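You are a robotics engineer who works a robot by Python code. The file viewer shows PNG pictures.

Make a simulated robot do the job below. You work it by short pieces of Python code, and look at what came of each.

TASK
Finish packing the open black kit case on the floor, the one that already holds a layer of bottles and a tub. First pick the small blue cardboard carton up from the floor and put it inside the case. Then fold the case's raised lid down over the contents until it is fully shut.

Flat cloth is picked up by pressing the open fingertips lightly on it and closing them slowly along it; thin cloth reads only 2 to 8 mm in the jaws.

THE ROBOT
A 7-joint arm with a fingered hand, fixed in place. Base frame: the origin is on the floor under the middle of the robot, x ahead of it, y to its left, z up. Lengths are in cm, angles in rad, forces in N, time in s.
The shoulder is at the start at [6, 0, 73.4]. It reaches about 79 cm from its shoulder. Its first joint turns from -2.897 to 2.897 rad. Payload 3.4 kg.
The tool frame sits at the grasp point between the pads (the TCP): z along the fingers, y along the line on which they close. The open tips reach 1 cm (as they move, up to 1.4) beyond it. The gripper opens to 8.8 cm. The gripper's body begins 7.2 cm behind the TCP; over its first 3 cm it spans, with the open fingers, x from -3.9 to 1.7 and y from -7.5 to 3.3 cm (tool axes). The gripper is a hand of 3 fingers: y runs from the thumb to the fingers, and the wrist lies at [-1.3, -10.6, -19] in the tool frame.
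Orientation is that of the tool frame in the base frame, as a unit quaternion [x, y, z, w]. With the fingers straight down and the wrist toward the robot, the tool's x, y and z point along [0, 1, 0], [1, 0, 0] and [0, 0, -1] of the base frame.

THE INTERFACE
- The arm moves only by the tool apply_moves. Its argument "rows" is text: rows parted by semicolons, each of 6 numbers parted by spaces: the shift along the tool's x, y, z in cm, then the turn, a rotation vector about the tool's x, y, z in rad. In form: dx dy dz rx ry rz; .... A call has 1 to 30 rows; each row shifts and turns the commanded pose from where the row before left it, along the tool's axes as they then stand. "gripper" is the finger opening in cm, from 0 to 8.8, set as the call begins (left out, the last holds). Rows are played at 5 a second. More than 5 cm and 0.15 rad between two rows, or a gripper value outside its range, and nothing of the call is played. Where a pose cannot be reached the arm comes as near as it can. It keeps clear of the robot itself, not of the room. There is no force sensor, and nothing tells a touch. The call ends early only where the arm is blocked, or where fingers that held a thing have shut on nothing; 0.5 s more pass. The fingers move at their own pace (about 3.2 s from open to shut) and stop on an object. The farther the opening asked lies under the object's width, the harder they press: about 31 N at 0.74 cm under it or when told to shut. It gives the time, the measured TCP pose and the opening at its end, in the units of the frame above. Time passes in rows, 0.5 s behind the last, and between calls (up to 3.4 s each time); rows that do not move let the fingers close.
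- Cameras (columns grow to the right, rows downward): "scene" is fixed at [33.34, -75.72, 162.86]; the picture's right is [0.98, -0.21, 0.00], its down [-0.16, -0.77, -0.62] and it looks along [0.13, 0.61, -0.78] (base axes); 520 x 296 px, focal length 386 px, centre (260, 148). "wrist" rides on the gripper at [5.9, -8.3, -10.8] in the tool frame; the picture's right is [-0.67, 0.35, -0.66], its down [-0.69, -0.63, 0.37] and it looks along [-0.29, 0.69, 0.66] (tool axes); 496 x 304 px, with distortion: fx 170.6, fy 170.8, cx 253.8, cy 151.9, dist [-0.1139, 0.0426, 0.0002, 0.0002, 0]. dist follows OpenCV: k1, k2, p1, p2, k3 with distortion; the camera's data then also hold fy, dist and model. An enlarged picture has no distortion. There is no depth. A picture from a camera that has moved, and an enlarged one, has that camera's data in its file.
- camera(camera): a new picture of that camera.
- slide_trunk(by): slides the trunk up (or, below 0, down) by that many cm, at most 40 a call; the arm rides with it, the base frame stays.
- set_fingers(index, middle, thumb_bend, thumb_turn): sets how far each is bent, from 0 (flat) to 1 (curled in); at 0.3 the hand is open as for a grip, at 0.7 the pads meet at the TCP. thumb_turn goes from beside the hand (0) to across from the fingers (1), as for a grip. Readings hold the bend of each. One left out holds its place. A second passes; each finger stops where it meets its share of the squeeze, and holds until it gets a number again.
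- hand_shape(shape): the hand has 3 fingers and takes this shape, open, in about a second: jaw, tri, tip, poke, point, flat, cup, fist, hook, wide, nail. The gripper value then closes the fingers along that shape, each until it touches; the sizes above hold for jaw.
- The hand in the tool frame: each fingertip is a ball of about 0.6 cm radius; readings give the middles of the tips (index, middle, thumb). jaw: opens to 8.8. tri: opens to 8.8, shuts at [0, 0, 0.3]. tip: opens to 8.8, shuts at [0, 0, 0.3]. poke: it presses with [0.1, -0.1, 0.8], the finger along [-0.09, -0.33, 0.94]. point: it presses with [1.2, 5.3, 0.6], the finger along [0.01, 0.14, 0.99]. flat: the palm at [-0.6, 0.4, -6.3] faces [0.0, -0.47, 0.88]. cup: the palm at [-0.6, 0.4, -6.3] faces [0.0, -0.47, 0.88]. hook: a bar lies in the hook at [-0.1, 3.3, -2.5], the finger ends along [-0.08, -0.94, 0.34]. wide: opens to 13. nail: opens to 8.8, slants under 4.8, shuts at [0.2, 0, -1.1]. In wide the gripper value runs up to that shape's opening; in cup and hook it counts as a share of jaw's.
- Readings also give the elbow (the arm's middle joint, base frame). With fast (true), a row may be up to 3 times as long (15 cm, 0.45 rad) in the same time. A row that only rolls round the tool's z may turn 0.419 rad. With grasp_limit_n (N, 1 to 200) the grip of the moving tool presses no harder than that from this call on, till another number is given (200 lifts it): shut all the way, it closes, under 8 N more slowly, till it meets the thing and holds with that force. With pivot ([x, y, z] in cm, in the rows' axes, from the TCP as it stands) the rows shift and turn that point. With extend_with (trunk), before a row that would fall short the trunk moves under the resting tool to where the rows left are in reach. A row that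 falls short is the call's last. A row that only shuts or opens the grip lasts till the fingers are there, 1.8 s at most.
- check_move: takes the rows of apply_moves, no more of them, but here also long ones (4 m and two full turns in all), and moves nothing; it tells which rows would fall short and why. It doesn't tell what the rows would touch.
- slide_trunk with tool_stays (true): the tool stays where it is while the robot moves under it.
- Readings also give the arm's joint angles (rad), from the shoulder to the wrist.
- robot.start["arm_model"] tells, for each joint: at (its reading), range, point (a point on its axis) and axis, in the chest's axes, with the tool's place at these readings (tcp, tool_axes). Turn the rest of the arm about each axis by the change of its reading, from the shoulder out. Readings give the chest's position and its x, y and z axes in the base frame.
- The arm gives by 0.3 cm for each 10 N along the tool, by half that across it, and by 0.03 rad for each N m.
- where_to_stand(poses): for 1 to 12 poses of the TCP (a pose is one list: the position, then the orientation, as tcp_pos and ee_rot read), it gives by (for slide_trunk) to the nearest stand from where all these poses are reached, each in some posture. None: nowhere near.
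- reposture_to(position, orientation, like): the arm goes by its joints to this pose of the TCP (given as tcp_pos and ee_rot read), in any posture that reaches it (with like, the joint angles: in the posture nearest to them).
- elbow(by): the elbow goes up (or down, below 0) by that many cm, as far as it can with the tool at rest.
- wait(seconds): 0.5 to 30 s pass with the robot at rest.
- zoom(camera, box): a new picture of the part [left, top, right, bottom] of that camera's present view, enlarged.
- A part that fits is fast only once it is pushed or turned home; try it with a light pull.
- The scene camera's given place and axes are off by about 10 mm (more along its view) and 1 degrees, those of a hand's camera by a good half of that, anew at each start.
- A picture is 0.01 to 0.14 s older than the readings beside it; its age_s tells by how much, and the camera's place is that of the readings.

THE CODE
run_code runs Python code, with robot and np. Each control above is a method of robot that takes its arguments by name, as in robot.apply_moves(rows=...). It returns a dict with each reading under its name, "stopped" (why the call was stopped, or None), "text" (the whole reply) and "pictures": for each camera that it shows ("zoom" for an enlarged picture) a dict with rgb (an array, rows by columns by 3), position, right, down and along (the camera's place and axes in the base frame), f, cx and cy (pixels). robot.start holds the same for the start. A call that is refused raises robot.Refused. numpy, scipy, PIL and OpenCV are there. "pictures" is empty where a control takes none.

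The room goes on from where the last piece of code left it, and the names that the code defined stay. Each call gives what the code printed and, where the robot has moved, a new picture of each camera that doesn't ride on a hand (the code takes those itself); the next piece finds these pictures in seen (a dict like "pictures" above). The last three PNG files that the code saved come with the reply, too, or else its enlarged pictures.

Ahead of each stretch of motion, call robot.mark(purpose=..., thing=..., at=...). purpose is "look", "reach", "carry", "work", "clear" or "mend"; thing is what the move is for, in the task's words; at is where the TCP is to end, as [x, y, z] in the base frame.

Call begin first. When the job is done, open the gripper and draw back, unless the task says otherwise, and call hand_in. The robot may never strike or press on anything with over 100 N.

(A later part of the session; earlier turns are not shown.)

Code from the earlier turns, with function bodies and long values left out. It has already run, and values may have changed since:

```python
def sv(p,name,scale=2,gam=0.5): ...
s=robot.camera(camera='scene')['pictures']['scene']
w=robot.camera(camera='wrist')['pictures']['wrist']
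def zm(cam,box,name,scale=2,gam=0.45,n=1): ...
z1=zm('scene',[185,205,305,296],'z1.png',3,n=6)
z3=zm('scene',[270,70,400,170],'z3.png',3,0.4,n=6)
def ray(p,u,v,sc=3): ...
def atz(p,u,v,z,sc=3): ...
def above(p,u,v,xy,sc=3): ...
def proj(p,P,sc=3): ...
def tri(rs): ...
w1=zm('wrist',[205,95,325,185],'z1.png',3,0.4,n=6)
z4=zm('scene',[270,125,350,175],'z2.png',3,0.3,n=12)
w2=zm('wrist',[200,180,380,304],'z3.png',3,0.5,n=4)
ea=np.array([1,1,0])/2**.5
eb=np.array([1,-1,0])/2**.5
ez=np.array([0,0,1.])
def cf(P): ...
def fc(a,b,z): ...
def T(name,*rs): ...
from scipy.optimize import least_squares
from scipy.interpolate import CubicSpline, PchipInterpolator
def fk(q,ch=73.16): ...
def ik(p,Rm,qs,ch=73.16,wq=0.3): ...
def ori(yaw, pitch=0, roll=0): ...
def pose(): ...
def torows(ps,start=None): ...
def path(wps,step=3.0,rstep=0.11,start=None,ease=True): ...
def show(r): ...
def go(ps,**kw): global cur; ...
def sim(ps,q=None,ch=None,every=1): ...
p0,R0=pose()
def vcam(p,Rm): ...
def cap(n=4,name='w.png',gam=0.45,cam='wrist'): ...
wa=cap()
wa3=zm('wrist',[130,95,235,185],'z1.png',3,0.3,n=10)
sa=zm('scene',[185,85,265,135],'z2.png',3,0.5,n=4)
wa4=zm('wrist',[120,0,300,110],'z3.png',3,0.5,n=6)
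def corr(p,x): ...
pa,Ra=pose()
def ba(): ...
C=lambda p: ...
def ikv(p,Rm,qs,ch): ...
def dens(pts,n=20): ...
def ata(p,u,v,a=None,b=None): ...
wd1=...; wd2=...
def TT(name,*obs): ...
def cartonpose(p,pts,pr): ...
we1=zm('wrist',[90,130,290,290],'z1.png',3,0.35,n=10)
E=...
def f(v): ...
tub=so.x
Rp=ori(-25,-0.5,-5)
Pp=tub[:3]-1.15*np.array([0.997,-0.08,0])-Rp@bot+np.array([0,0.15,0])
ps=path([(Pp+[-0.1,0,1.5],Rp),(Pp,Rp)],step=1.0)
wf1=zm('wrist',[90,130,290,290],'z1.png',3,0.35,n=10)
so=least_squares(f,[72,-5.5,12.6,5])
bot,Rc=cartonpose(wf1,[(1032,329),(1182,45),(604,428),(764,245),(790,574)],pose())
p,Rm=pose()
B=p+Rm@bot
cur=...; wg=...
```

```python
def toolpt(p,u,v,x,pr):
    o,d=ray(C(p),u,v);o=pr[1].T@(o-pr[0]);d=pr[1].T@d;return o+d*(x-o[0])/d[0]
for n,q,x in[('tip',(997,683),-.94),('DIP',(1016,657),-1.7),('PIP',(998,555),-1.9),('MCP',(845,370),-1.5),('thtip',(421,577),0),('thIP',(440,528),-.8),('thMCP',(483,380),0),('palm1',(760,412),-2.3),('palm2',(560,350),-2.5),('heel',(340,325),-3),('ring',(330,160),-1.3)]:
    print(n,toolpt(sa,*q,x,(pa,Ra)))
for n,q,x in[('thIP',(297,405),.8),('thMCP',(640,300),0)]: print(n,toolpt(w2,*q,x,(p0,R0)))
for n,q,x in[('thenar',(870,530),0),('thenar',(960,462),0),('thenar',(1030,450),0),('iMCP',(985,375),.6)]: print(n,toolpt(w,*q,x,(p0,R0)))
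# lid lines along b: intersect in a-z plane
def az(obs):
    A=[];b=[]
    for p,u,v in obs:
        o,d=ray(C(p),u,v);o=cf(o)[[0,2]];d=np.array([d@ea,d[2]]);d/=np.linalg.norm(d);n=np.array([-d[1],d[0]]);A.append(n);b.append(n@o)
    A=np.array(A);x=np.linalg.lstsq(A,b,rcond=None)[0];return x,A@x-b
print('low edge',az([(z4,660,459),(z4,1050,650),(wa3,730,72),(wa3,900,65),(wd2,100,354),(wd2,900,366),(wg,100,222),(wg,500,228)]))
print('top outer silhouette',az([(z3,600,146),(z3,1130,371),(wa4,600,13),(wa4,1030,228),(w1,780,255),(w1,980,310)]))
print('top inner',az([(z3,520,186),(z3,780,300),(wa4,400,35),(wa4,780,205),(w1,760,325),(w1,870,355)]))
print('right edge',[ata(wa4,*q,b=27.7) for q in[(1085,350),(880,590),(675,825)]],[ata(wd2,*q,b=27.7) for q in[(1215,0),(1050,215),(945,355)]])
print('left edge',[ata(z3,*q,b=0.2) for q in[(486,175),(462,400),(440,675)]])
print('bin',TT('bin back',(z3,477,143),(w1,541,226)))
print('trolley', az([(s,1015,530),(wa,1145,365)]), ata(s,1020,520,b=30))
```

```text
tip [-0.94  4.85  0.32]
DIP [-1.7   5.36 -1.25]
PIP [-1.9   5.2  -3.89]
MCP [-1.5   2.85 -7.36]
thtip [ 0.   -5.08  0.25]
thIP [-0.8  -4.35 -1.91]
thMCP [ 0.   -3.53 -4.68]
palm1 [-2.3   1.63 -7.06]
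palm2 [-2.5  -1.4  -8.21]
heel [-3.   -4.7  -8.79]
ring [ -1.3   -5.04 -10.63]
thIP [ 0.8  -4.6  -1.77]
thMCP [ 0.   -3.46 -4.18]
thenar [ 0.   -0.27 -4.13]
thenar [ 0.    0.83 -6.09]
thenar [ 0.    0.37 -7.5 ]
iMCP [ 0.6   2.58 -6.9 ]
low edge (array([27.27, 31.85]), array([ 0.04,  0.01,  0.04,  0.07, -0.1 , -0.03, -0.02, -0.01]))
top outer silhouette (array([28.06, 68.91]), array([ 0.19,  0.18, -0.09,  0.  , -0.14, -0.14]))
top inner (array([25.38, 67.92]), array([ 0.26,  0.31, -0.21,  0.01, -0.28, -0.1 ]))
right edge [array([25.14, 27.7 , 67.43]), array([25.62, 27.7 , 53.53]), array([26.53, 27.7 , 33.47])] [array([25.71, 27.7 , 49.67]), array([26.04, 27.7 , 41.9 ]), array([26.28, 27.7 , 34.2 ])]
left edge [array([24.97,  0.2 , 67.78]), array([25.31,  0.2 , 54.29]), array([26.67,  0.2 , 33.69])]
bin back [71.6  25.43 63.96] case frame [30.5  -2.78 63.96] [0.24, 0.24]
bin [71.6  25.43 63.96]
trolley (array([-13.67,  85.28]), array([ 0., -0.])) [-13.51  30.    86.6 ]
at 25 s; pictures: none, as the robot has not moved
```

```python
HG=np.array([30.6,37.0]);RE=31.8;TH=3.8
def lidax(th):
    t=np.radians(th);return -np.cos(t)*ea+np.sin(t)*ez, np.sin(t)*ea+np.cos(t)*ez
def lidpt(th,r,n,b):
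    er,en=lidax(th);return fc(HG[0],b,HG[1])+r*er+n*en
def sdbox(P,lo,hi):
    d=np.maximum(np.array(lo)-P,P-np.array(hi));return np.linalg.norm(np.maximum(d,0),axis=-1)+np.minimum(d.max(-1),0)
HS=np.array([[0,4,0.3,.8],[0,4.9,-3.7,1.5],[-.3,2.8,-7.3,2],[-.7,-1,-9,2.6],[-1.3,-5.3,-11.5,3.4],[-1.3,-7.8,-15,3.8],[0,-4,0.2,.7],[0,-3.4,-4.4,1.2],[5.9,-8.3,-10.8,2.2]])
hose=np.array([[69.5,-20.3,89],[66.1,-20,86.5],[65,-20.6,83.5],[64.6,-21.2,80.5],[64.2,-22.5,75],[63.9,-24,70],[63.6,-25.6,64],[63.6,-27.7,56]])
def clear(q,ch):
    p,Rm,pts=fk(q,ch)
    S=[np.r_[p+Rm@h[:3],h[3]] for h in HS]+[np.r_[pts[5],5.0],np.r_[pts[3],6.0]]+[np.r_[pts[3]+(pts[5]-pts[3])*t,4.0] for t in np.linspace(.1,.9,9)]
    S=np.array(S);P=S[:,:3];Pc=cf(P);r=S[:,3]
    dp=np.stack([np.linalg.norm(P[:,:2]-[40.05,-21.6],axis=1)-5.85,P[:,2]-52.5],1)
    d={'post':np.linalg.norm(np.maximum(dp,0),axis=1)-r,'bin':sdbox(Pc,[3.2,-26,0],[31,-2.3,64.3])-r,'trol':sdbox(Pc,[-14,29,0],[35,80,110])-r,'hose':np.linalg.norm(P[:,None]-hose,axis=2).min(1)-r-1.2,'case':sdbox(Pc,[0,0,0],[34,28,33])-r}
    return {k:(round(float(v.min()),1),int(v.argmin())) for k,v in d.items()}
def sim2(ps,q=None,ch=None,every=1,pr=True):
    q=np.array(cur['joint angles']) if q is None else q
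    ch=cur['chest position'][2] if ch is None else ch
    for i,(p,Rm) in enumerate(ps):
        q,e=ik(p,Rm,q,ch); pts=fk(q,ch)[2]
        if pr and(i%every==0 or i==len(ps)-1): print(cf(p).round(1),'q',q,'e%.1f'%e,'el',pts[3].round(),'wr',pts[5].round(),clear(q,ch))
    return q
def arc(keys,ths):
    K=np.array(keys,float)[::-1];sp=PchipInterpolator(K[:,0],K[:,1:]);out=[]
    for t in ths:
        r,n,b,y,pi,ro=sp(t);out.append((lidpt(t,r,n,b),ori(y,pi,ro)))
    return out
for keys in ([[87.3,28,-2.1,11,35,28,-22],[50,28.5,-2.1,11,35,42,-15],[25,28,-2.1,11,28,50,-5],[4,27.5,-2.1,11,15,60,0]],
             [[87.3,28,-2.1,8,38,30,-10],[50,28.5,-2.1,8,38,42,-5],[25,28,-2.1,8,30,50,0],[4,27.5,-2.1,8,20,60,0]]):
    A=arc(keys,np.linspace(87.3,4,22));g,Rg=A[0]
    ap=path([(fc(14,16,63),ori(5,16,-12)),(fc(20.5,13,72),ori(28,28,-18)),(g+[0,0,5]-1.5*ea,Rg),(g,Rg)],step=3.5,rstep=.13)
    print('---');q=sim2(ap,every=3);print();q=sim2(A,q,every=2)
```

```text
---
[ 8.8 18.7 47.9] q [ 0.25  1.5   0.74  0.64 -1.44  0.74  0.93] e0.0 el [32. -4. 76.] wr [61. -1. 67.] {'post': (19.9, 15), 'bin': (4.8, 18), 'trol': (4.5, 1), 'hose': (17.3, 9), 'case': (13.9, 0)}
[11.7 17.2 57.7] q [ 0.36  1.17  0.73  1.07 -1.61  0.57  1.01] e0.0 el [30. -7. 85.] wr [59.  1. 74.] {'post': (26.0, 16), 'bin': (5.0, 8), 'trol': (7.5, 1), 'hose': (17.5, 9), 'case': (23.0, 6)}
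[15.9 15.1 67. ] q [ 0.41  1.    0.8   1.18 -1.66  0.39  0.86] e0.0 el [28. -7. 89.] wr [57.  2. 81.] {'post': (30.9, 16), 'bin': (7.3, 8), 'trol': (11.0, 0), 'hose': (17.8, 9), 'case': (31.7, 6)}
[23.  11.9 71.4] q [ 0.34  1.09  0.92  1.03 -1.57  0.24  0.49] e0.0 el [30. -6. 87.] wr [59.  5. 83.] {'post': (31.1, 10), 'bin': (8.6, 8), 'trol': (15.3, 0), 'hose': (20.1, 9), 'case': (35.7, 6)}
[27.2 11.  64.9] q [ 0.18  1.32  0.89  0.76 -1.6   0.18  0.39] e0.0 el [32. -2. 81.] wr [61.  8. 76.] {'post': (26.7, 10), 'bin': (1.9, 8), 'trol': (16.5, 0), 'hose': (23.6, 9), 'case': (29.1, 6)}

[27.2 11.  64.9] q [ 0.18  1.32  0.89  0.76 -1.6   0.18  0.39] e0.0 el [32. -2. 81.] wr [61.  8. 76.] {'post': (26.7, 10), 'bin': (1.9, 8), 'trol': (16.5, 0), 'hose': (23.6, 9), 'case': (29.1, 6)}
[23.3 11.  64.4] q [ 0.49  1.42  1.27  1.11 -2.38  0.3   0.82] e0.0 el [30. -9. 80.] wr [58.  5. 74.] {'post': (22.9, 10), 'bin': (1.1, 8), 'trol': (16.5, 0), 'hose': (21.2, 9), 'case': (28.4, 6)}
[19.6 11.  63.2] q [ 0.69  1.55  1.41  1.33 -2.63  0.33  0.89] e0.0 el [ 28. -14.  77.] wr [55.  1. 72.] {'post': (19.7, 10), 'bin': (0.2, 8), 'trol': (16.5, 0), 'hose': (19.5, 9), 'case': (27.1, 6)}
[16.  11.  61.5] q [ 0.86  1.68  1.47  1.48 -2.78  0.31  0.89] e0.0 el [ 25. -17.  74.] wr [52. -2. 70.] {'post': (16.2, 15), 'bin': (0.2, 8), 'trol': (16.5, 0), 'hose': (18.2, 9), 'case': (25.3, 6)}
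[12.8 11.  59.3] q [ 1.    1.82  1.49  1.57 -2.86  0.24  0.85] e0.0 el [ 22. -19.  70.] wr [50. -5. 67.] {'post': (12.4, 16), 'bin': (0.5, 8), 'trol': (16.6, 0), 'hose': (17.6, 9), 'case': (22.9, 6)}
[ 9.8 11.  56.6] q [ 1.12  1.95  1.47  1.6  -2.86  0.13  0.74] e0.0 el [ 20. -20.  67.] wr [48. -8. 63.] {'post': (8.5, 17), 'bin': (2.7, 8), 'trol': (16.6, 0), 'hose': (17.5, 9), 'case': (20.1, 6)}
[ 7.4 11.  53.5] q [ 1.21  2.05  1.43  1.58 -2.86  0.01  0.67] e0.0 el [ 17. -20.  65.] wr [ 46. -10.  59.] {'post': (4.6, 18), 'bin': (5.0, 8), 'trol': (16.5, 0), 'hose': (17.4, 5), 'case': (16.8, 6)}
[ 5.5 11.  50. ] q [ 1.25  2.06  1.33  1.53 -2.3  -0.15  0.15] e0.0 el [ 16. -20.  64.] wr [ 45. -12.  55.] {'post': (0.7, 9), 'bin': (6.7, 8), 'trol': (16.4, 0), 'hose': (17.8, 4), 'case': (13.3, 6)}
[ 4.2 11.  46.4] q [ 1.24  2.06  1.21  1.43 -2.16 -0.35  0.06] e0.0 el [ 16. -20.  64.] wr [ 44. -13.  50.] {'post': (-2.0, 18), 'bin': (7.8, 8), 'trol': (16.3, 0), 'hose': (18.4, 4), 'case': (9.5, 6)}
[ 3.3 11.  42.6] q [ 1.16  2.06  1.07  1.29 -1.96 -0.59 -0.04] e0.0 el [ 18. -19.  63.] wr [ 42. -13.  45.] {'post': (-1.7, 18), 'bin': (8.1, 8), 'trol': (16.2, 0), 'hose': (20.3, 4), 'case': (5.5, 6)}
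[ 3.  11.  38.7] q [ 0.96  2.06  0.88  1.08 -1.68 -0.89 -0.08] e0.0 el [ 21. -16.  63.] wr [ 42. -11.  40.] {'post': (-0.6, 9), 'bin': (7.5, 8), 'trol': (16.1, 0), 'hose': (22.4, 2), 'case': (1.6, 6)}
[ 3.  11.  36.8] q [ 0.78  2.06  0.72  0.93 -1.43 -1.07 -0.06] e0.0 el [ 23. -14.  62.] wr [ 41. -11.  37.] {'post': (0.2, 9), 'bin': (6.8, 8), 'trol': (16.1, 0), 'hose': (23.5, 2), 'case': (-0.4, 6)}
---
[ 8.8 18.7 47.8] q [ 0.25  1.5   0.74  0.63 -1.44  0.75  0.93] e0.0 el [32. -4. 76.] wr [61. -1. 67.] {'post': (19.8, 15), 'bin': (4.8, 18), 'trol': (4.4, 1), 'hose': (17.3, 9), 'case': (13.8, 0)}
[11.5 17.3 57.2] q [ 0.36  1.18  0.72  1.06 -1.6   0.58  1.01] e0.0 el [30. -7. 84.] wr [59.  1. 74.] {'post': (25.7, 16), 'bin': (5.1, 8), 'trol': (7.3, 1), 'hose': (17.5, 9), 'case': (22.6, 6)}
[15.5 15.4 66.1] q [ 0.4   1.02  0.79  1.17 -1.65  0.41  0.87] e0.0 el [29. -7. 88.] wr [57.  2. 80.] {'post': (30.4, 16), 'bin': (6.9, 8), 'trol': (10.6, 0), 'hose': (17.8, 9), 'case': (30.8, 6)}
[21.4 12.2 71.9] q [ 0.43  1.07  0.99  1.09 -1.5   0.24  0.42] e0.0 el [29. -7. 88.] wr [58.  3. 83.] {'post': (31.2, 10), 'bin': (9.5, 8), 'trol': (15.0, 0), 'hose': (18.5, 9), 'case': (36.1, 6)}
[26.8  7.8 66.8] q [ 0.36  1.45  1.37  0.86 -1.25  0.32 -0.26] e0.0 el [31. -6. 79.] wr [60.  5. 78.] {'post': (23.4, 10), 'bin': (4.6, 8), 'trol': (19.8, 4), 'hose': (20.8, 9), 'case': (30.9, 6)}
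[27.2  8.  64.9] q [ 0.33  1.5   1.39  0.81 -1.24  0.31 -0.33] e0.0 el [32. -5. 78.] wr [61.  6. 76.] {'post': (22.4, 10), 'bin': (2.7, 8), 'trol': (19.6, 4), 'hose': (21.2, 9), 'case': (29.0, 6)}

[27.2  8.  64.9] q [ 0.33  1.5   1.39  0.81 -1.24  0.31 -0.33] e0.0 el [32. -5. 78.] wr [61.  6. 76.] {'post': (22.4, 10), 'bin': (2.7, 8), 'trol': (19.6, 4), 'hose': (21.2, 9), 'case': (29.0, 6)}
[23.3  8.  64.4] q [ 0.53  1.4   1.25  1.12 -1.29  0.14 -0.13] e0.0 el [ 30. -10.  80.] wr [58.  2. 75.] {'post': (23.1, 10), 'bin': (1.8, 8), 'trol': (19.4, 4), 'hose': (19.0, 9), 'case': (28.3, 6)}
[19.6  8.  63.2] q [ 0.67  1.34  1.16  1.32 -1.27 -0.02 -0.08] e0.0 el [ 28. -13.  82.] wr [55. -1. 73.] {'post': (21.9, 16), 'bin': (0.4, 8), 'trol': (19.3, 4), 'hose': (17.4, 9), 'case': (27.1, 6)}
[16.   8.  61.5] q [ 0.82  1.38  1.17  1.46 -1.34 -0.1  -0.09] e0.0 el [ 26. -17.  80.] wr [53. -4. 70.] {'post': (18.5, 17), 'bin': (-0.6, 8), 'trol': (19.1, 4), 'hose': (16.3, 9), 'case': (25.2, 6)}
[12.8  8.  59.3] q [ 0.92  1.42  1.13  1.54 -1.53 -0.21  0.04] e0.0 el [ 24. -19.  79.] wr [50. -7. 67.] {'post': (13.9, 9), 'bin': (0.8, 8), 'trol': (18.9, 4), 'hose': (16.0, 9), 'case': (22.9, 6)}
[ 9.8  8.  56.6] q [ 0.99  1.45  1.05  1.58 -1.64 -0.35  0.13] e0.0 el [ 23. -20.  78.] wr [48. -9. 63.] {'post': (9.1, 9), 'bin': (3.6, 8), 'trol': (18.7, 4), 'hose': (16.3, 9), 'case': (20.1, 6)}
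[ 7.4  8.  53.5] q [ 1.03  1.52  0.99  1.58 -1.7  -0.45  0.12] e0.0 el [ 22. -21.  76.] wr [ 46. -11.  59.] {'post': (4.3, 9), 'bin': (6.0, 8), 'trol': (18.7, 4), 'hose': (16.9, 9), 'case': (16.8, 6)}
[ 5.5  8.  50. ] q [ 1.07  1.62  0.94  1.55 -1.72 -0.54  0.08] e0.0 el [ 21. -21.  74.] wr [ 44. -12.  55.] {'post': (0.2, 9), 'bin': (7.5, 8), 'trol': (19.0, 4), 'hose': (18.5, 9), 'case': (13.3, 6)}
[ 4.2  8.  46.4] q [ 1.09  1.74  0.9   1.48 -1.73 -0.64  0.01] e0.0 el [ 20. -21.  70.] wr [ 43. -12.  50.] {'post': (-1.6, 19), 'bin': (8.0, 2), 'trol': (19.4, 1), 'hose': (19.9, 4), 'case': (9.5, 6)}
[ 3.3  8.  42.6] q [ 1.07  1.89  0.87  1.36 -1.75 -0.75 -0.04] e0.0 el [ 20. -20.  67.] wr [ 41. -12.  45.] {'post': (-1.3, 18), 'bin': (8.0, 2), 'trol': (19.4, 0), 'hose': (22.0, 4), 'case': (5.5, 6)}
[ 3.   8.  38.7] q [ 1.02  2.06  0.86  1.16 -1.78 -0.88 -0.06] e0.0 el [ 20. -17.  63.] wr [ 40. -11.  40.] {'post': (-0.3, 9), 'bin': (7.9, 2), 'trol': (19.3, 0), 'hose': (24.4, 2), 'case': (1.6, 6)}
[ 3.   8.  36.8] q [ 0.86  2.06  0.73  1.03 -1.57 -1.06 -0.06] e0.0 el [ 22. -15.  62.] wr [ 40. -10.  37.] {'post': (0.5, 9), 'bin': (7.7, 8), 'trol': (19.2, 0), 'hose': (25.5, 2), 'case': (-0.4, 6)}
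at 25 s; pictures: none, as the robot has not moved
```

```python
def handsph(wd):
    t=(8.8-wd)/4.4
    tip=np.array([wd/2+.6,.3]);dip=np.array([5.36,-1.25])+t*np.array([-1.75,.2]);pip=np.array([5.2,-3.9])+t*np.array([-.85,.4]);mcp=np.array([2.85,-7.4])
    tt=np.array([-wd/2-.6,.25]);ip=np.array([-4.45,-1.85])+t*np.array([1.1,0]);tm=np.array([-3.5,-4.4])+t*np.array([.4,0])
    S={}
    for n,xs in(('i',(.47,.5,.6,.8)),('m',(-.92,-1,-1.1,-1.4))):
        S[n+'tip']=[xs[0],*tip,.6];S[n+'dip']=[xs[1],*dip,.7];S[n+'mid']=[xs[1],*(dip+pip)/2,.72];S[n+'pip']=[xs[2],*pip,.8];S[n+'prox']=[xs[2],*(pip+mcp)/2,.85];S[n+'mcp']=[xs[3],*mcp,1.1]
    S['ttip']=[0,*tt,.65];S['tip_']=[0,*ip,.8];S['tmcp']=[0,*tm,1.05];S['thenar']=[0.3,-2.9,-6.8,1.7];S['palm']=[.5,0.8,-7.5,1.3]
    return S
def lidclear(p,Rm,th,wd):
    S=handsph(wd);A=np.array(list(S.values()));er,en=lidax(th);P=A[:,:3]@Rm.T+p-fc(HG[0],0,HG[1]);L=np.stack([P@er,P@en,P@eb],1)
    d=sdbox(L,[-4,-TH+.7,0],[RE-.7,-.7,28])-.7-A[:,3];k=list(S)
    return 'fing %.1f(%s) thumb %.1f(%s) palm %.1f | depth i %.1f m %.1f t %.1f'%(d[:12].min(),k[d[:12].argmin()],d[12:15].min(),k[12+d[12:15].argmin()],d[15:].min(),RE-L[0,0],RE-L[6,0],RE-L[12,0])
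for keys in ([[87.3,28,-2.1,12.5,33,30,-20],[60,28.3,-2.1,13,30,36,-13],[40,28.3,-2.1,11.5,18,45,-6],[20,28.3,-2.1,10,7,57,0],[4,28,-2.1,10,3,68,0]],
             [[87.3,28,-2.1,12,25,32,-5],[60,28.3,-2.1,13,22,36,0],[40,28.3,-2.1,11.5,12,45,3],[20,28.3,-2.1,10,4,57,3],[4,28,-2.1,10,2,68,3]]):
    ths=np.linspace(87.3,4,22);A=arc(keys,ths);g,Rg=A[0]
    ap=path([(fc(14,16,63),ori(5,16,-8)),(fc(20.5,13,72),ori(23,28,-8)),(g+[0,0,5]-1.5*ea,Rg),(g,Rg)],step=3.5,rstep=.13)
    print('---');q=sim2(ap,pr=False);q=sim2(A,q,every=2)
    for (p,Rm),t in list(zip(A,ths))[::3]: print(round(t),lidclear(p,Rm,t,7))
```

```text
---
[27.2 12.5 64.9] q [ 0.18  1.4   1.01  0.66 -1.51  0.19  0.2 ] e0.0 el [32. -2. 79.] wr [62.  7. 75.] {'post': (25.1, 10), 'bin': (2.7, 8), 'trol': (14.9, 0), 'hose': (22.4, 9), 'case': (29.0, 6)}
[23.3 12.8 64.3] q [ 0.44  1.4   1.2   0.99 -2.11  0.22  0.65] e0.0 el [31. -8. 80.] wr [59.  3. 75.] {'post': (23.4, 10), 'bin': (2.7, 8), 'trol': (14.5, 0), 'hose': (19.5, 9), 'case': (28.3, 6)}
[19.6 13.  63.1] q [ 0.65  1.5   1.36  1.21 -2.38  0.27  0.75] e0.0 el [ 29. -13.  78.] wr [57.  0. 73.] {'post': (20.7, 10), 'bin': (2.3, 8), 'trol': (14.4, 0), 'hose': (17.6, 9), 'case': (27.1, 6)}
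[16.1 13.  61.4] q [ 0.81  1.63  1.45  1.37 -2.54  0.28  0.77] e0.0 el [ 26. -16.  75.] wr [54. -3. 71.] {'post': (17.2, 15), 'bin': (2.0, 8), 'trol': (14.3, 0), 'hose': (16.2, 9), 'case': (25.2, 6)}
[12.9 12.9 59.2] q [ 0.95  1.78  1.5   1.49 -2.68  0.28  0.77] e0.0 el [ 23. -19.  71.] wr [51. -5. 68.] {'post': (13.3, 16), 'bin': (1.8, 8), 'trol': (14.3, 0), 'hose': (16.4, 9), 'case': (22.9, 6)}
[10.  12.2 56.5] q [ 1.09  2.04  1.57  1.61 -2.86  0.31  0.72] e0.0 el [ 20. -19.  65.] wr [48. -6. 64.] {'post': (8.8, 16), 'bin': (1.4, 8), 'trol': (14.8, 0), 'hose': (18.2, 5), 'case': (20.0, 6)}
[ 7.5 11.5 53.5] q [ 1.2   2.06  1.5   1.64 -2.86  0.24  0.76] e3.1 el [ 17. -20.  64.] wr [47. -9. 62.] {'post': (6.7, 17), 'bin': (3.8, 8), 'trol': (14.4, 0), 'hose': (17.0, 4), 'case': (18.0, 6)}
[ 5.4 10.7 50.1] q [ 1.29  2.06  1.42  1.63 -2.86  0.12  0.79] e6.3 el [ 16. -21.  64.] wr [ 45. -11.  59.] {'post': (3.7, 9), 'bin': (6.6, 8), 'trol': (14.1, 0), 'hose': (16.2, 4), 'case': (15.7, 6)}
[ 3.9 10.1 46.5] q [ 1.24  2.06  1.08  1.59 -1.28 -0.63 -0.75] e0.0 el [ 16. -20.  63.] wr [41. -7. 49.] {'post': (2.9, 17), 'bin': (4.5, 8), 'trol': (16.6, 0), 'hose': (21.9, 3), 'case': (9.4, 6)}
[ 2.8 10.  42.7] q [ 1.11  2.06  0.94  1.41 -1.36 -0.9  -0.55] e0.0 el [ 18. -18.  63.] wr [40. -7. 43.] {'post': (3.5, 17), 'bin': (4.9, 8), 'trol': (16.8, 0), 'hose': (22.7, 2), 'case': (5.5, 6)}
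[ 2.5 10.  38.8] q [ 0.81  2.06  0.73  1.12 -1.2  -1.23 -0.36] e0.0 el [ 23. -14.  62.] wr [39. -6. 37.] {'post': (4.5, 17), 'bin': (4.6, 8), 'trol': (16.9, 0), 'hose': (24.3, 1), 'case': (1.4, 6)}
[ 2.5 10.  36.9] q [ 0.52  2.06  0.47  0.89 -0.85 -1.43 -0.18] e0.0 el [25. -9. 62.] wr [39. -6. 34.] {'post': (5.0, 9), 'bin': (4.3, 8), 'trol': (17.0, 0), 'hose': (25.2, 1), 'case': (-0.6, 6)}
87 fing 0.5(mdip) thumb 1.1(ttip) palm 1.4 | depth i 2.3 m 1.9 t 5.9
75 fing 0.9(mtip) thumb 1.3(tmcp) palm 1.3 | depth i 2.8 m 2.3 t 5.1
64 fing 1.1(mtip) thumb 0.9(tmcp) palm 1.3 | depth i 3.3 m 2.8 t 4.4
52 fing 1.0(mtip) thumb 0.5(tmcp) palm 1.1 | depth i 3.8 m 3.3 t 3.9
40 fing 0.9(mtip) thumb 0.1(tmcp) palm 0.9 | depth i 4.1 m 3.5 t 3.6
28 fing 0.8(mtip) thumb -0.2(tmcp) palm 0.7 | depth i 4.3 m 3.6 t 3.4
16 fing 0.9(mtip) thumb -0.4(tmcp) palm 0.3 | depth i 4.6 m 3.8 t 3.2
4 fing 1.0(mtip) thumb -0.7(tmcp) palm -0.2 | depth i 5.2 m 4.3 t 3.1
---
[27.2 12.  64.9] q [ 0.24  1.5   1.29  0.62 -1.29  0.26 -0.09] e0.0 el [32. -3. 78.] wr [62.  5. 75.] {'post': (23.1, 10), 'bin': (3.9, 8), 'trol': (15.0, 0), 'hose': (20.5, 9), 'case': (28.9, 6)}
[23.3 12.6 64.3] q [ 0.43  1.38  1.12  0.93 -1.34  0.13  0.15] e0.0 el [31. -8. 80.] wr [60.  1. 75.] {'post': (23.8, 10), 'bin': (4.0, 8), 'trol': (14.3, 0), 'hose': (17.6, 9), 'case': (28.2, 6)}
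[19.6 12.9 63.1] q [ 0.49  1.2   0.85  1.15 -1.15 -0.1   0.23] e0.0 el [ 29. -10.  84.] wr [58. -2. 73.] {'post': (23.6, 17), 'bin': (3.4, 8), 'trol': (14.0, 1), 'hose': (15.7, 9), 'case': (27.0, 6)}
[16.1 13.  61.4] q [ 0.56  1.14  0.75  1.31 -1.01 -0.26  0.16] e0.0 el [ 28. -11.  85.] wr [55. -4. 71.] {'post': (19.9, 9), 'bin': (2.7, 8), 'trol': (13.8, 1), 'hose': (14.5, 9), 'case': (25.2, 6)}
[12.9 12.9 59.2] q [ 0.63  1.13  0.7   1.45 -0.92 -0.41  0.07] e0.0 el [ 27. -13.  86.] wr [52. -7. 68.] {'post': (15.4, 9), 'bin': (2.3, 8), 'trol': (13.9, 1), 'hose': (15.0, 9), 'case': (22.9, 6)}
[10.  12.2 56.5] q [ 0.67  1.14  0.64  1.58 -0.78 -0.61 -0.08] e0.0 el [ 27. -14.  85.] wr [49. -7. 64.] {'post': (10.7, 9), 'bin': (1.8, 8), 'trol': (14.5, 0), 'hose': (17.2, 9), 'case': (20.0, 6)}
[ 7.5 11.5 53.5] q [ 0.7   1.22  0.61  1.65 -0.71 -0.82 -0.19] e0.0 el [ 27. -15.  83.] wr [45. -7. 59.] {'post': (6.5, 9), 'bin': (2.5, 8), 'trol': (15.1, 0), 'hose': (18.7, 4), 'case': (16.8, 6)}
[ 5.4 10.7 50.1] q [ 0.71  1.35  0.57  1.66 -0.71 -1.01 -0.27] e0.0 el [ 27. -16.  80.] wr [43. -7. 54.] {'post': (4.1, 9), 'bin': (3.5, 8), 'trol': (15.8, 0), 'hose': (20.6, 3), 'case': (13.2, 6)}
[ 3.9 10.1 46.5] q [ 0.71  1.51  0.53  1.59 -0.75 -1.19 -0.31] e0.0 el [ 27. -16.  75.] wr [41. -7. 49.] {'post': (3.7, 18), 'bin': (4.3, 8), 'trol': (16.5, 0), 'hose': (21.8, 2), 'case': (9.4, 6)}
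[ 2.8 10.  42.7] q [ 0.68  1.7   0.49  1.41 -0.82 -1.31 -0.29] e0.0 el [ 27. -15.  71.] wr [40. -7. 43.] {'post': (3.3, 16), 'bin': (4.9, 8), 'trol': (16.7, 0), 'hose': (22.5, 2), 'case': (5.5, 6)}
[ 2.5 10.  38.8] q [ 0.6   1.93  0.47  1.11 -0.88 -1.4  -0.21] e0.0 el [ 26. -12.  65.] wr [39. -7. 37.] {'post': (4.3, 9), 'bin': (4.8, 8), 'trol': (16.9, 0), 'hose': (24.1, 1), 'case': (1.4, 6)}
[ 2.5 10.  36.9] q [ 0.52  2.06  0.45  0.88 -0.86 -1.43 -0.12] e0.0 el [25. -9. 62.] wr [39. -6. 34.] {'post': (4.4, 9), 'bin': (4.6, 8), 'trol': (17.0, 0), 'hose': (25.1, 1), 'case': (-0.6, 6)}
87 fing 0.2(mdip) thumb 0.9(ttip) palm 2.0 | depth i 2.1 m 2.0 t 6.0
75 fing 0.7(mdip) thumb 1.3(ttip) palm 1.7 | depth i 2.6 m 2.4 t 5.2
64 fing 0.8(mtip) thumb 1.0(tmcp) palm 1.6 | depth i 3.1 m 2.9 t 4.5
52 fing 0.8(mtip) thumb 0.6(tmcp) palm 1.4 | depth i 3.7 m 3.3 t 4.0
40 fing 0.7(mtip) thumb 0.2(tmcp) palm 1.1 | depth i 4.0 m 3.4 t 3.7
28 fing 0.7(mtip) thumb -0.2(tmcp) palm 0.7 | depth i 4.2 m 3.5 t 3.5
16 fing 0.9(mtip) thumb -0.4(tmcp) palm 0.3 | depth i 4.6 m 3.7 t 3.2
4 fing 1.0(mtip) thumb -0.6(tmcp) palm -0.1 | depth i 5.2 m 4.3 t 3.1
at 25 s; pictures: none, as the robot has not moved
```

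```python
Rg=ori(24,33,-4);g=fc(27.2,12,64.7)
ap=path([(fc(14.5,16,63),ori(4,20,-4)),(fc(23.5,12.5,70.3),Rg)],step=3.5,rstep=.125)
q=sim2(ap)
for p,Rm in ap[4:]:print(lidclear(p,Rm,87.3,8.8))
t=robot.check_move(rows=torows(ap+[(g,Rg)]))['text'];print(t)
if 'every row is in reach' in t:
    robot.mark(purpose='reach',thing="the case's raised lid",at=g.round(1).tolist())
    r=go(ap,gripper=8.8)
    wh=cap(8,gam=0.4)
    sh=zm('scene',[270,55,400,155],'z1.png',3,0.4,n=6)
    wh1=zm('wrist',[60,40,330,280],'z2.png',3,0.4,n=6)
```

```text
[ 8.7 18.8 48. ] q [ 0.26  1.48  0.74  0.67 -1.45  0.73  0.95] e0.0 el [32. -5. 77.] wr [61. -1. 67.] {'post': (19.8, 15), 'bin': (5.1, 18), 'trol': (4.4, 1), 'hose': (17.0, 9), 'case': (14.0, 0)}
[ 9.4 18.4 51.6] q [ 0.34  1.33  0.72  0.9  -1.52  0.64  1.04] e0.0 el [31. -6. 81.] wr [60. -1. 70.] {'post': (21.8, 16), 'bin': (6.3, 9), 'trol': (5.2, 1), 'hose': (16.4, 9), 'case': (17.3, 6)}
[10.4 17.9 54.9] q [ 0.38  1.22  0.73  1.04 -1.58  0.56  1.07] e0.0 el [30. -7. 83.] wr [59. -1. 72.] {'post': (23.7, 17), 'bin': (6.2, 8), 'trol': (6.2, 1), 'hose': (16.2, 9), 'case': (20.4, 6)}
[11.7 17.3 57.9] q [ 0.41  1.15  0.74  1.12 -1.63  0.48  1.09] e0.0 el [30. -8. 85.] wr [58. -1. 74.] {'post': (25.2, 17), 'bin': (5.5, 8), 'trol': (7.3, 1), 'hose': (16.2, 9), 'case': (23.1, 6)}
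[13.1 16.6 60.7] q [ 0.43  1.09  0.75  1.17 -1.68  0.41  1.09] e0.0 el [29. -8. 87.] wr [57. -0. 76.] {'post': (26.6, 17), 'bin': (5.5, 8), 'trol': (8.4, 1), 'hose': (16.2, 9), 'case': (25.7, 6)}
[14.7 15.9 63.3] q [ 0.44  1.06  0.77  1.19 -1.73  0.33  1.09] e0.0 el [29. -8. 87.] wr [57. -0. 77.] {'post': (27.7, 17), 'bin': (6.0, 8), 'trol': (9.6, 1), 'hose': (16.2, 9), 'case': (28.0, 6)}
[16.6 15.1 65.5] q [ 0.45  1.05  0.8   1.18 -1.71  0.24  1.  ] e0.0 el [28. -8. 88.] wr [57. -0. 79.] {'post': (28.6, 17), 'bin': (6.9, 8), 'trol': (10.9, 1), 'hose': (16.2, 9), 'case': (30.0, 6)}
[19.1 14.1 67.6] q [ 0.45  1.09  0.88  1.12 -1.6   0.19  0.8 ] e0.0 el [29. -8. 87.] wr [58.  0. 80.] {'post': (29.0, 16), 'bin': (7.7, 8), 'trol': (12.2, 0), 'hose': (16.3, 9), 'case': (31.9, 6)}
[22.  13.1 69.5] q [ 0.46  1.21  1.08  1.02 -1.46  0.21  0.43] e0.0 el [30. -8. 84.] wr [59.  1. 80.] {'post': (27.8, 10), 'bin': (8.5, 8), 'trol': (13.7, 0), 'hose': (16.8, 9), 'case': (33.5, 6)}
[23.5 12.5 70.3] q [ 0.44  1.29  1.2   0.95 -1.39  0.23  0.21] e0.0 el [30. -8. 83.] wr [60.  2. 80.] {'post': (26.2, 10), 'bin': (8.8, 8), 'trol': (14.4, 0), 'hose': (17.1, 9), 'case': (34.3, 6)}
fing 8.0(idip) thumb 14.4(tmcp) palm 11.2 | depth i 6.3 m 6.2 t 8.8
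fing 6.2(idip) thumb 13.2(tmcp) palm 10.4 | depth i 3.6 m 3.5 t 6.6
fing 4.0(itip) thumb 11.6(tmcp) palm 9.7 | depth i 1.1 m 1.0 t 4.7
fing 1.9(itip) thumb 9.4(ttip) palm 9.1 | depth i -1.2 m -1.3 t 3.0
fing 2.5(itip) thumb 6.5(ttip) palm 8.5 | depth i -3.1 m -3.3 t 1.6
fing 3.4(itip) thumb 5.0(ttip) palm 7.9 | depth i -4.0 m -4.1 t 1.0
every row is in reach
fingertips at the last pose, as now bent (base frame): [[83.3, 14.5, 66.7], [83.8, 13.1, 66.8], [76.5, 11.0, 62.0]]
{'stopped': None, 'clock': 27.7, 'tcp_pos': [77.61, 9.49, 70.39], 'ee_rot': [0.534, 0.797, 0.219, 0.181], 'width': 8.72, 'joint angles': [0.428, 1.274, 1.157, 0.929, -1.306, 0.222, 0.176], 'elbow': [30.4, -7.62, 83.01], 'chest position': [-0.04, 0.05, 76.87]}
z1.png (296, 520, 3) 1142.7 38.0 275.3
z2.png (305, 496, 3) 203.4 324.2 141.8
at 28 s; pictures: scene, w.png, z1.png, z2.png
```

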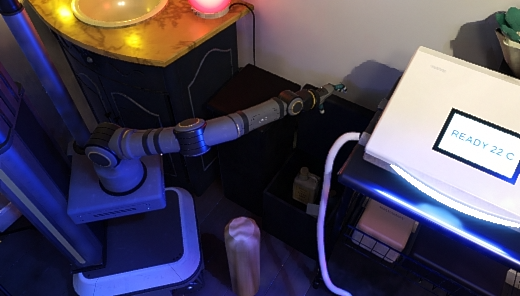

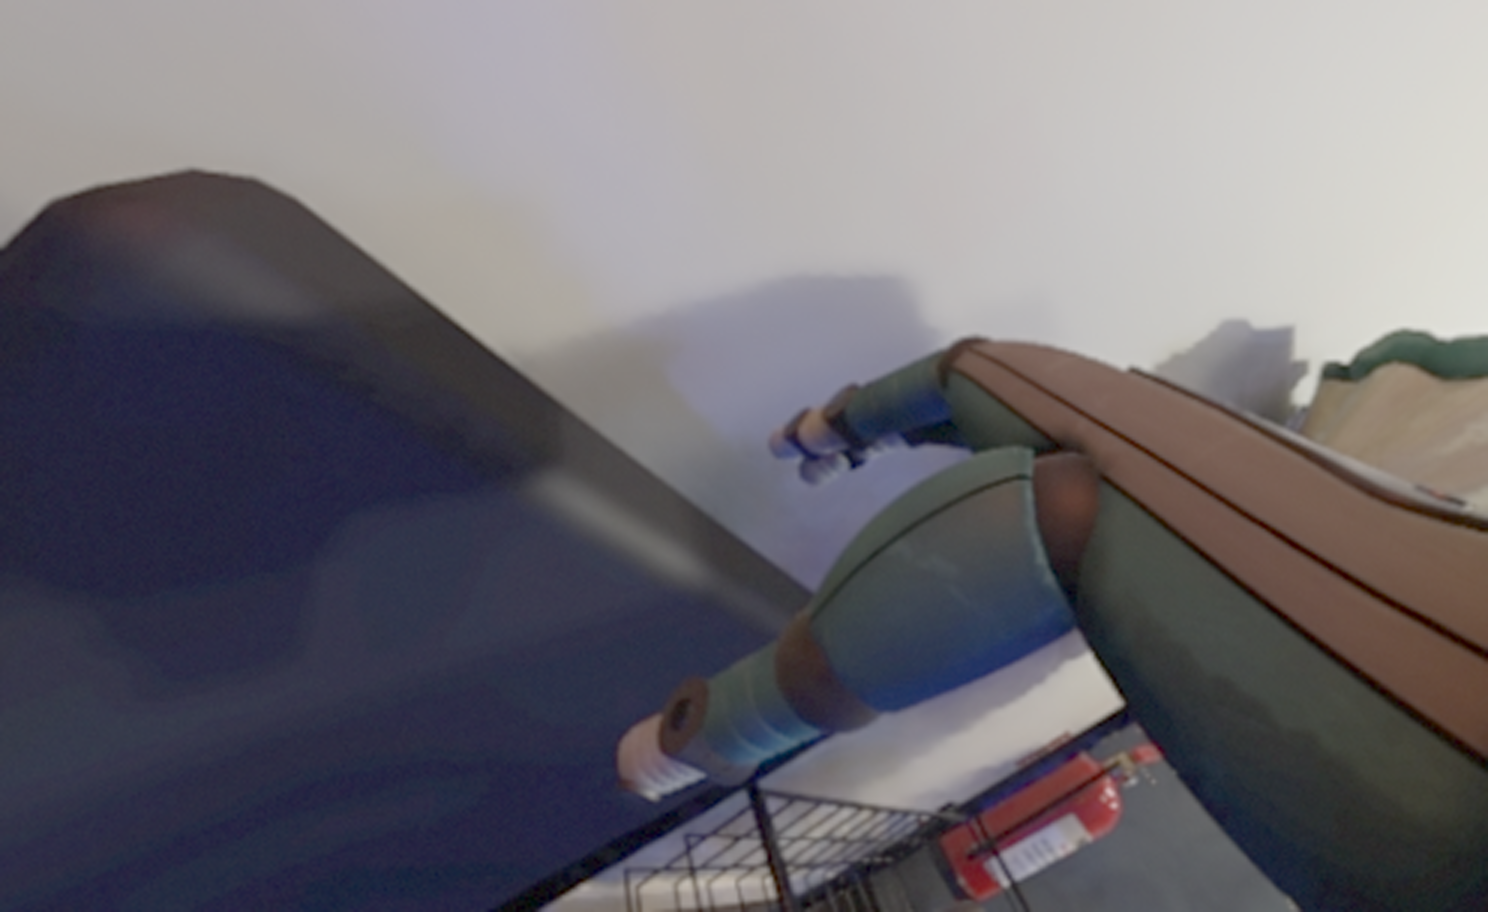

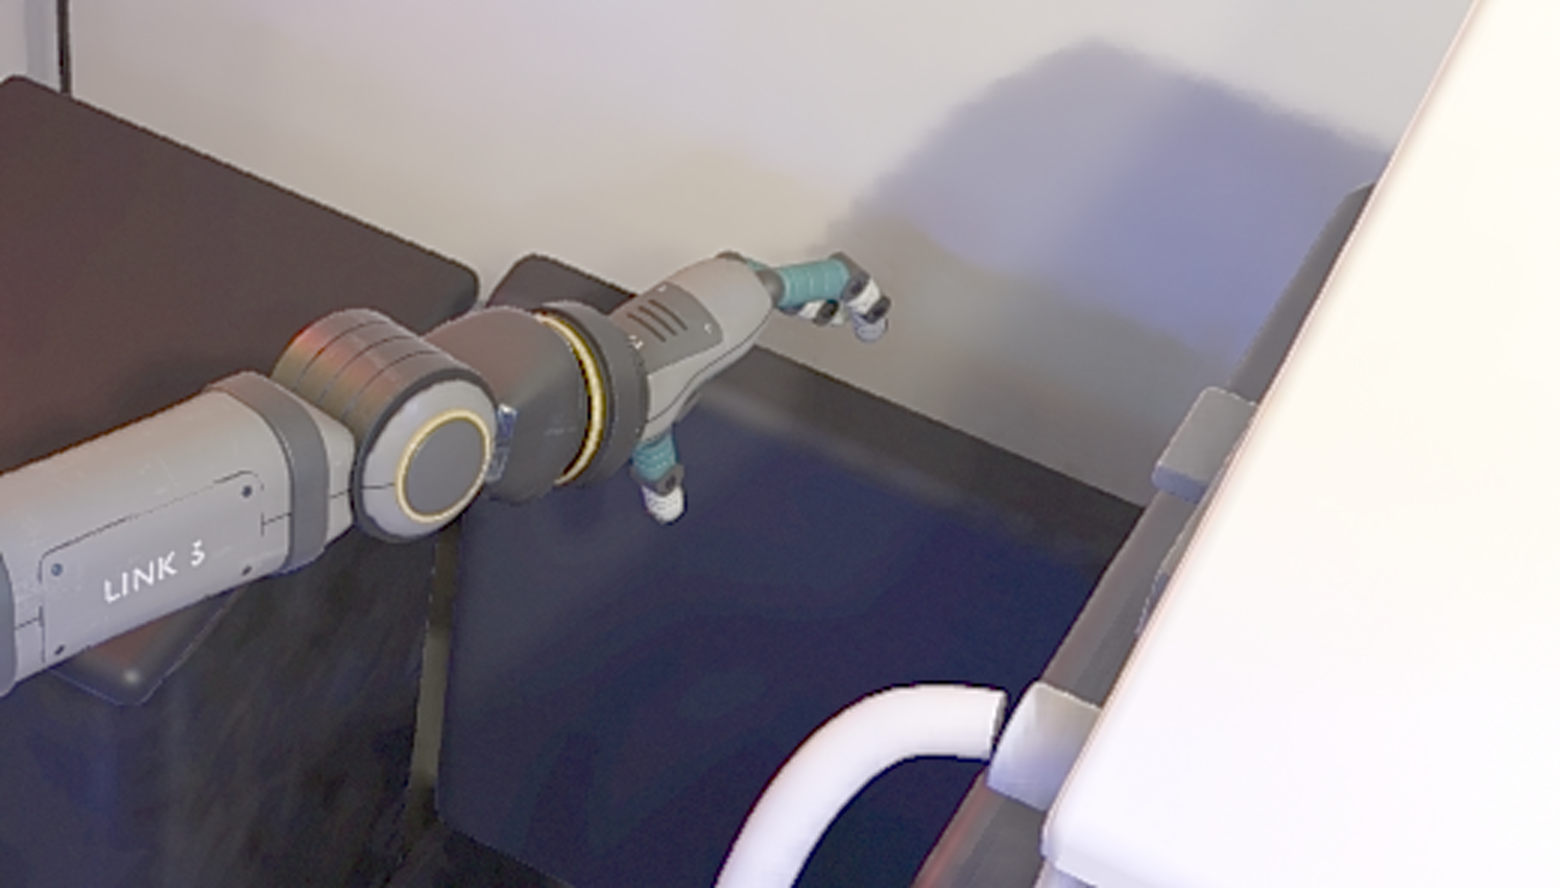

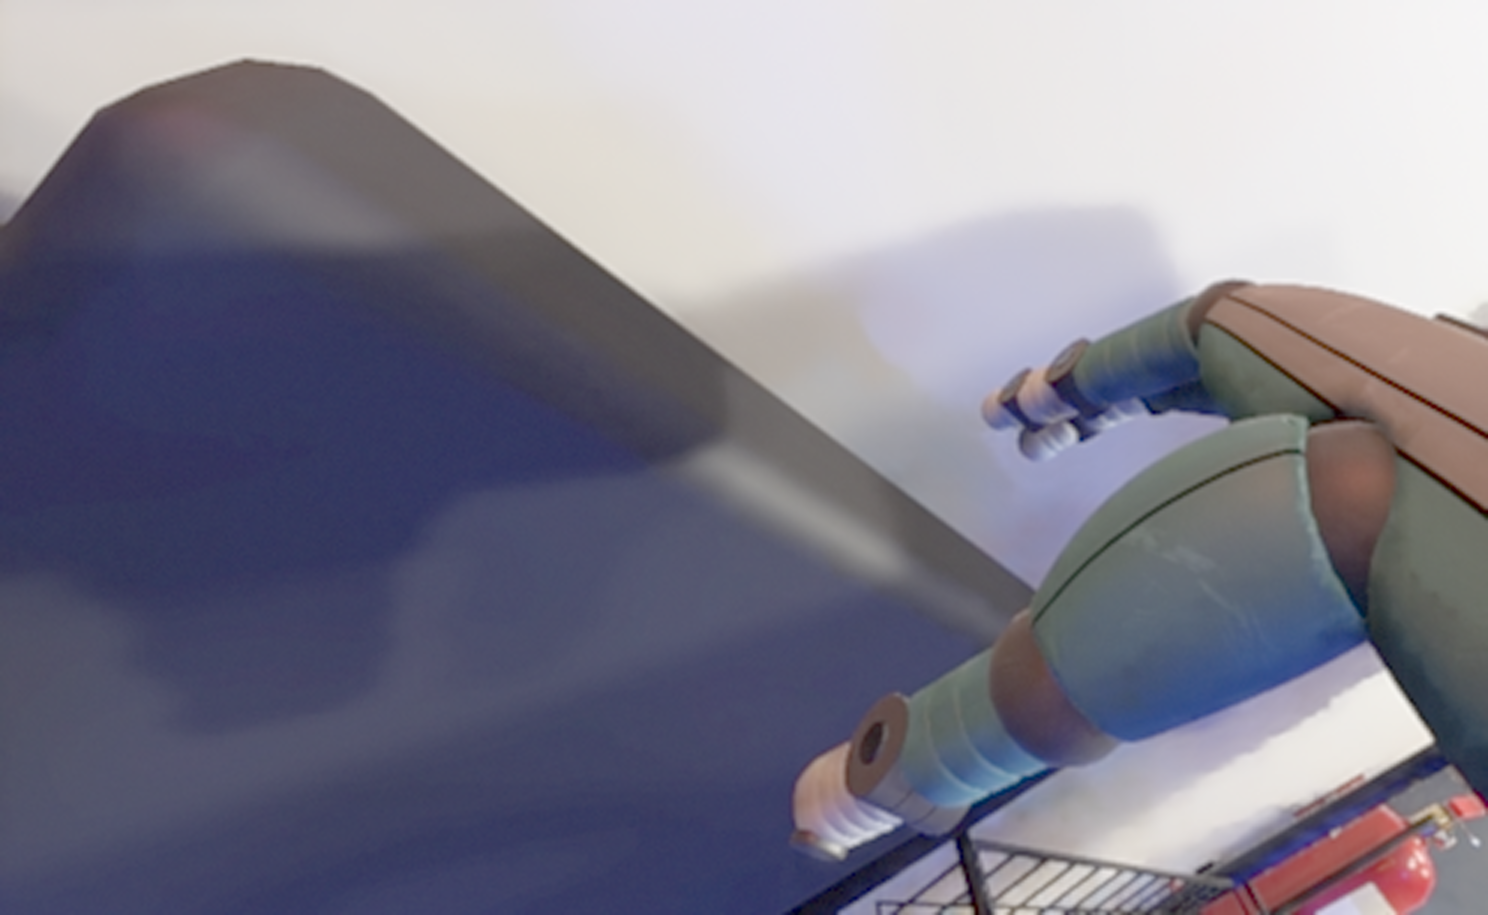

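```python
ph,Rh=pose();fth=np.array(cur['fingertips'])
print(proj(C(sh),ph+fth@Rh.T), proj(C(wh1),ph+fth@Rh.T))
print('top outer silhouette',az([(z3,600,146),(z3,1130,371),(wa4,600,13),(wa4,1030,228),(w1,780,255),(w1,980,310),(wh1,400,114),(wh1,720,355),(wh1,1020,582)]))
print('  scene+close',az([(z3,600,146),(z3,1130,371),(wh1,400,114),(wh1,720,355),(wh1,1020,582)]))
print('top inner',az([(z3,520,186),(z3,780,300),(wa4,400,35),(wa4,780,205),(w1,760,325),(w1,870,355),(wh1,280,185),(wh1,760,490),(wh1,870,555)]))
TT('outer left corner',(z3,535,121),(wh1,320,69))
print(ata(wh1,97,112,a=25.3),ata(wh1,10,222,a=25.5), cf(C(wh1)['position']))
```

```text
[[843.24 312.36]
 [876.92 328.7 ]
 [670.25 503.93]] [[1005.5   420.54]
 [1040.34  451.52]
 [ 847.82  812.48]]
top outer silhouette (array([28.1 , 68.87]), array([ 0.19,  0.17, -0.11, -0.02, -0.13, -0.14, -0.01, -0.  ,  0.05]))
  scene+close (array([27.66, 69.05]), array([ 0.01, -0.01, -0.02, -0.01,  0.04]))
top inner (array([25.06, 68.31]), array([ 0.3 ,  0.35, -0.05,  0.16, -0.31, -0.13, -0.2 , -0.06, -0.09]))
outer left corner [72.17 21.14 68.75] case frame [27.86  0.65 68.75] [0.1, 0.1]
[25.3   0.02 67.98] [25.5  -0.02 66.01] [15.36  2.7  74.39]
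at 28 s; pictures: none, as the robot has not moved
```

```python
HG=np.array([30.4,37.0]);RE=31.9
keys=[[87.3,27.9,-2.0,12,24,33,-4],[60,28.5,-2.1,13,20,38,1],[40,28.7,-2.1,11.5,11,47,3],[20,29,-2.1,10,3,58,3],[4,29,-2.1,10,2,68,3]]
ths=np.r_[87.3,86.5,np.linspace(84.5,57,11),55.5];A=arc(keys,ths);g,Rg=A[0]
ap=path([(fc(26.7,12.1,68.3),Rg),(g,Rg)],step=2)
q=sim2(ap)
for p,Rm in ap:print(lidclear(p,Rm,87.3,8.8))
q=sim2(A[1:],q,every=2)
t=robot.check_move(rows=torows(ap+A[1:]))['text'];print(t)
if 'every row is in reach' in t:
    robot.mark(purpose='reach',thing="the case's raised lid",at=g.round(1).tolist())
    r=go(ap)
    wi1=zm('wrist',[60,0,360,280],'z2.png',3,0.4,n=4)
    si=zm('scene',[270,55,400,155],'z1.png',3,0.4,n=4)
    print(cf(r['tcp_pos']),r['fingertips'])
    if r['stopped'] is None and np.linalg.norm(r['tcp_pos']-g)<0.6:
        robot.mark(purpose='work',thing="the case's raised lid",at=lidpt(4,29,-2.1,10).round(1).tolist())
        r=go(A[1:],gripper=7.0);print(cf(r['tcp_pos']),cf(A[-1][0]),r['fingertips'])
        wj=cap(6,gam=0.4)
        sj=zm('scene',[230,70,400,220],'z1.png',3,0.4,n=6)
```

```text
[24.6 12.5 70. ] q [ 0.38  1.31  1.18  0.86 -1.3   0.24  0.13] e0.0 el [31. -7. 82.] wr [61.  3. 80.] {'post': (26.1, 10), 'bin': (8.6, 8), 'trol': (14.4, 0), 'hose': (17.7, 9), 'case': (34.0, 6)}
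[26.2 12.2 69. ] q [ 0.3   1.38  1.22  0.74 -1.28  0.26  0.04] e0.0 el [32. -5. 81.] wr [62.  4. 79.] {'post': (25.1, 10), 'bin': (7.5, 8), 'trol': (14.7, 0), 'hose': (19.1, 9), 'case': (33.0, 6)}
[26.8 12.1 67.7] q [ 0.27  1.42  1.23  0.69 -1.27  0.25 -0.01] e0.0 el [32. -4. 80.] wr [62.  5. 78.] {'post': (24.4, 10), 'bin': (6.2, 8), 'trol': (14.9, 0), 'hose': (19.8, 9), 'case': (31.7, 6)}
[27.1 12.  65.9] q [ 0.26  1.46  1.23  0.67 -1.28  0.23 -0.02] e0.0 el [32. -3. 79.] wr [62.  5. 76.] {'post': (23.7, 10), 'bin': (4.6, 8), 'trol': (14.9, 0), 'hose': (20.3, 9), 'case': (29.8, 6)}
[27.1 12.  64.8] q [ 0.25  1.48  1.22  0.66 -1.28  0.21 -0.02] e0.0 el [32. -3. 78.] wr [62.  5. 75.] {'post': (23.2, 10), 'bin': (3.7, 8), 'trol': (14.9, 0), 'hose': (20.5, 9), 'case': (28.7, 6)}
fing 3.1(itip) thumb 3.8(ttip) palm 6.7 | depth i -3.6 m -3.7 t 1.4
fing 2.5(mtip) thumb 2.1(ttip) palm 4.8 | depth i -2.5 m -2.6 t 2.4
fing 1.8(mtip) thumb 1.6(ttip) palm 3.4 | depth i -1.2 m -1.3 t 3.8
fing 1.2(mtip) thumb 1.5(ttip) palm 2.2 | depth i 0.7 m 0.6 t 5.7
fing 0.8(mdip) thumb 1.5(ttip) palm 1.8 | depth i 1.8 m 1.7 t 6.8
[26.7 12.1 64.7] q [ 0.27  1.47  1.21  0.7  -1.29  0.2   0.01] e0.0 el [32. -4. 78.] wr [62.  4. 75.] {'post': (23.2, 10), 'bin': (3.7, 8), 'trol': (14.8, 0), 'hose': (20.1, 9), 'case': (28.7, 6)}
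[24.4 12.5 64.5] q [ 0.38  1.38  1.09  0.88 -1.31  0.11  0.16] e0.0 el [31. -7. 80.] wr [61.  2. 75.] {'post': (24.0, 10), 'bin': (3.9, 8), 'trol': (14.5, 0), 'hose': (18.3, 9), 'case': (28.4, 6)}
[21.7 12.8 63.9] q [ 0.43  1.24  0.87  1.05 -1.18 -0.05  0.26] e0.0 el [30. -8. 83.] wr [59. -0. 74.] {'post': (24.5, 16), 'bin': (3.7, 8), 'trol': (14.1, 1), 'hose': (16.7, 9), 'case': (27.8, 6)}
[19.1 12.9 63. ] q [ 0.47  1.16  0.75  1.2  -1.02 -0.19  0.21] e0.0 el [29. -9. 85.] wr [57. -2. 72.] {'post': (23.1, 9), 'bin': (3.2, 8), 'trol': (13.9, 1), 'hose': (15.6, 9), 'case': (26.9, 6)}
[16.6 13.  61.9] q [ 0.52  1.11  0.7   1.32 -0.93 -0.31  0.15] e0.0 el [ 28. -10.  86.] wr [55. -4. 71.] {'post': (20.2, 9), 'bin': (2.6, 8), 'trol': (13.8, 1), 'hose': (14.9, 9), 'case': (25.7, 6)}
[14.2 13.  60.6] q [ 0.57  1.1   0.67  1.41 -0.88 -0.41  0.1 ] e0.0 el [ 28. -11.  86.] wr [53. -6. 69.] {'post': (17.1, 9), 'bin': (2.3, 8), 'trol': (13.8, 1), 'hose': (15.0, 9), 'case': (24.2, 6)}
[12.5 12.9 59.3] q [ 0.61  1.1   0.64  1.48 -0.84 -0.5   0.05] e0.0 el [ 27. -12.  86.] wr [51. -7. 67.] {'post': (14.6, 9), 'bin': (2.0, 8), 'trol': (13.9, 0), 'hose': (15.5, 9), 'case': (22.9, 6)}
every row is in reach
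fingertips at the last pose, as now bent (base frame): [[73.4, 3.4, 62.0], [74.2, 2.1, 62.1], [66.4, 0.4, 56.0]]
{'stopped': None, 'clock': 29.3, 'tcp_pos': [79.68, 12.75, 64.93], 'ee_rot': [0.528, 0.799, 0.222, 0.185], 'width': 8.79, 'joint angles': [0.253, 1.475, 1.213, 0.661, -1.253, 0.202, -0.038], 'elbow': [31.68, -3.26, 78.05], 'chest position': [-0.07, 0.06, 76.88]}
z2.png (305, 496, 3) 172.3 295.7 165.8
z1.png (296, 520, 3) 1142.7 38.0 275.3
[27.24 11.9  64.93] [[0.48, 5.12, 0.19], [-0.98, 4.97, 0.43], [-0.01, -5.02, 0.1]]
{'stopped': None, 'clock': 32.5, 'tcp_pos': [69.83, 1.57, 59.09], 'ee_rot': [0.548, 0.767, 0.279, 0.185], 'width': 7.1, 'joint angles': [0.545, 1.056, 0.546, 1.492, -0.829, -0.539, 0.126], 'elbow': [27.56, -10.96, 87.02], 'chest position': [-0.06, 0.04, 76.9]}
[12.37 12.84 59.09] [12.5  12.87 59.34] [[0.46, 4.15, 0.32], [-0.97, 4.24, 0.26], [-0.04, -4.21, 0.34]]
z1.png (296, 520, 3) 761.8 151.5 153.9
at 33 s; pictures: scene, z2.png, w.png, z1.png
```

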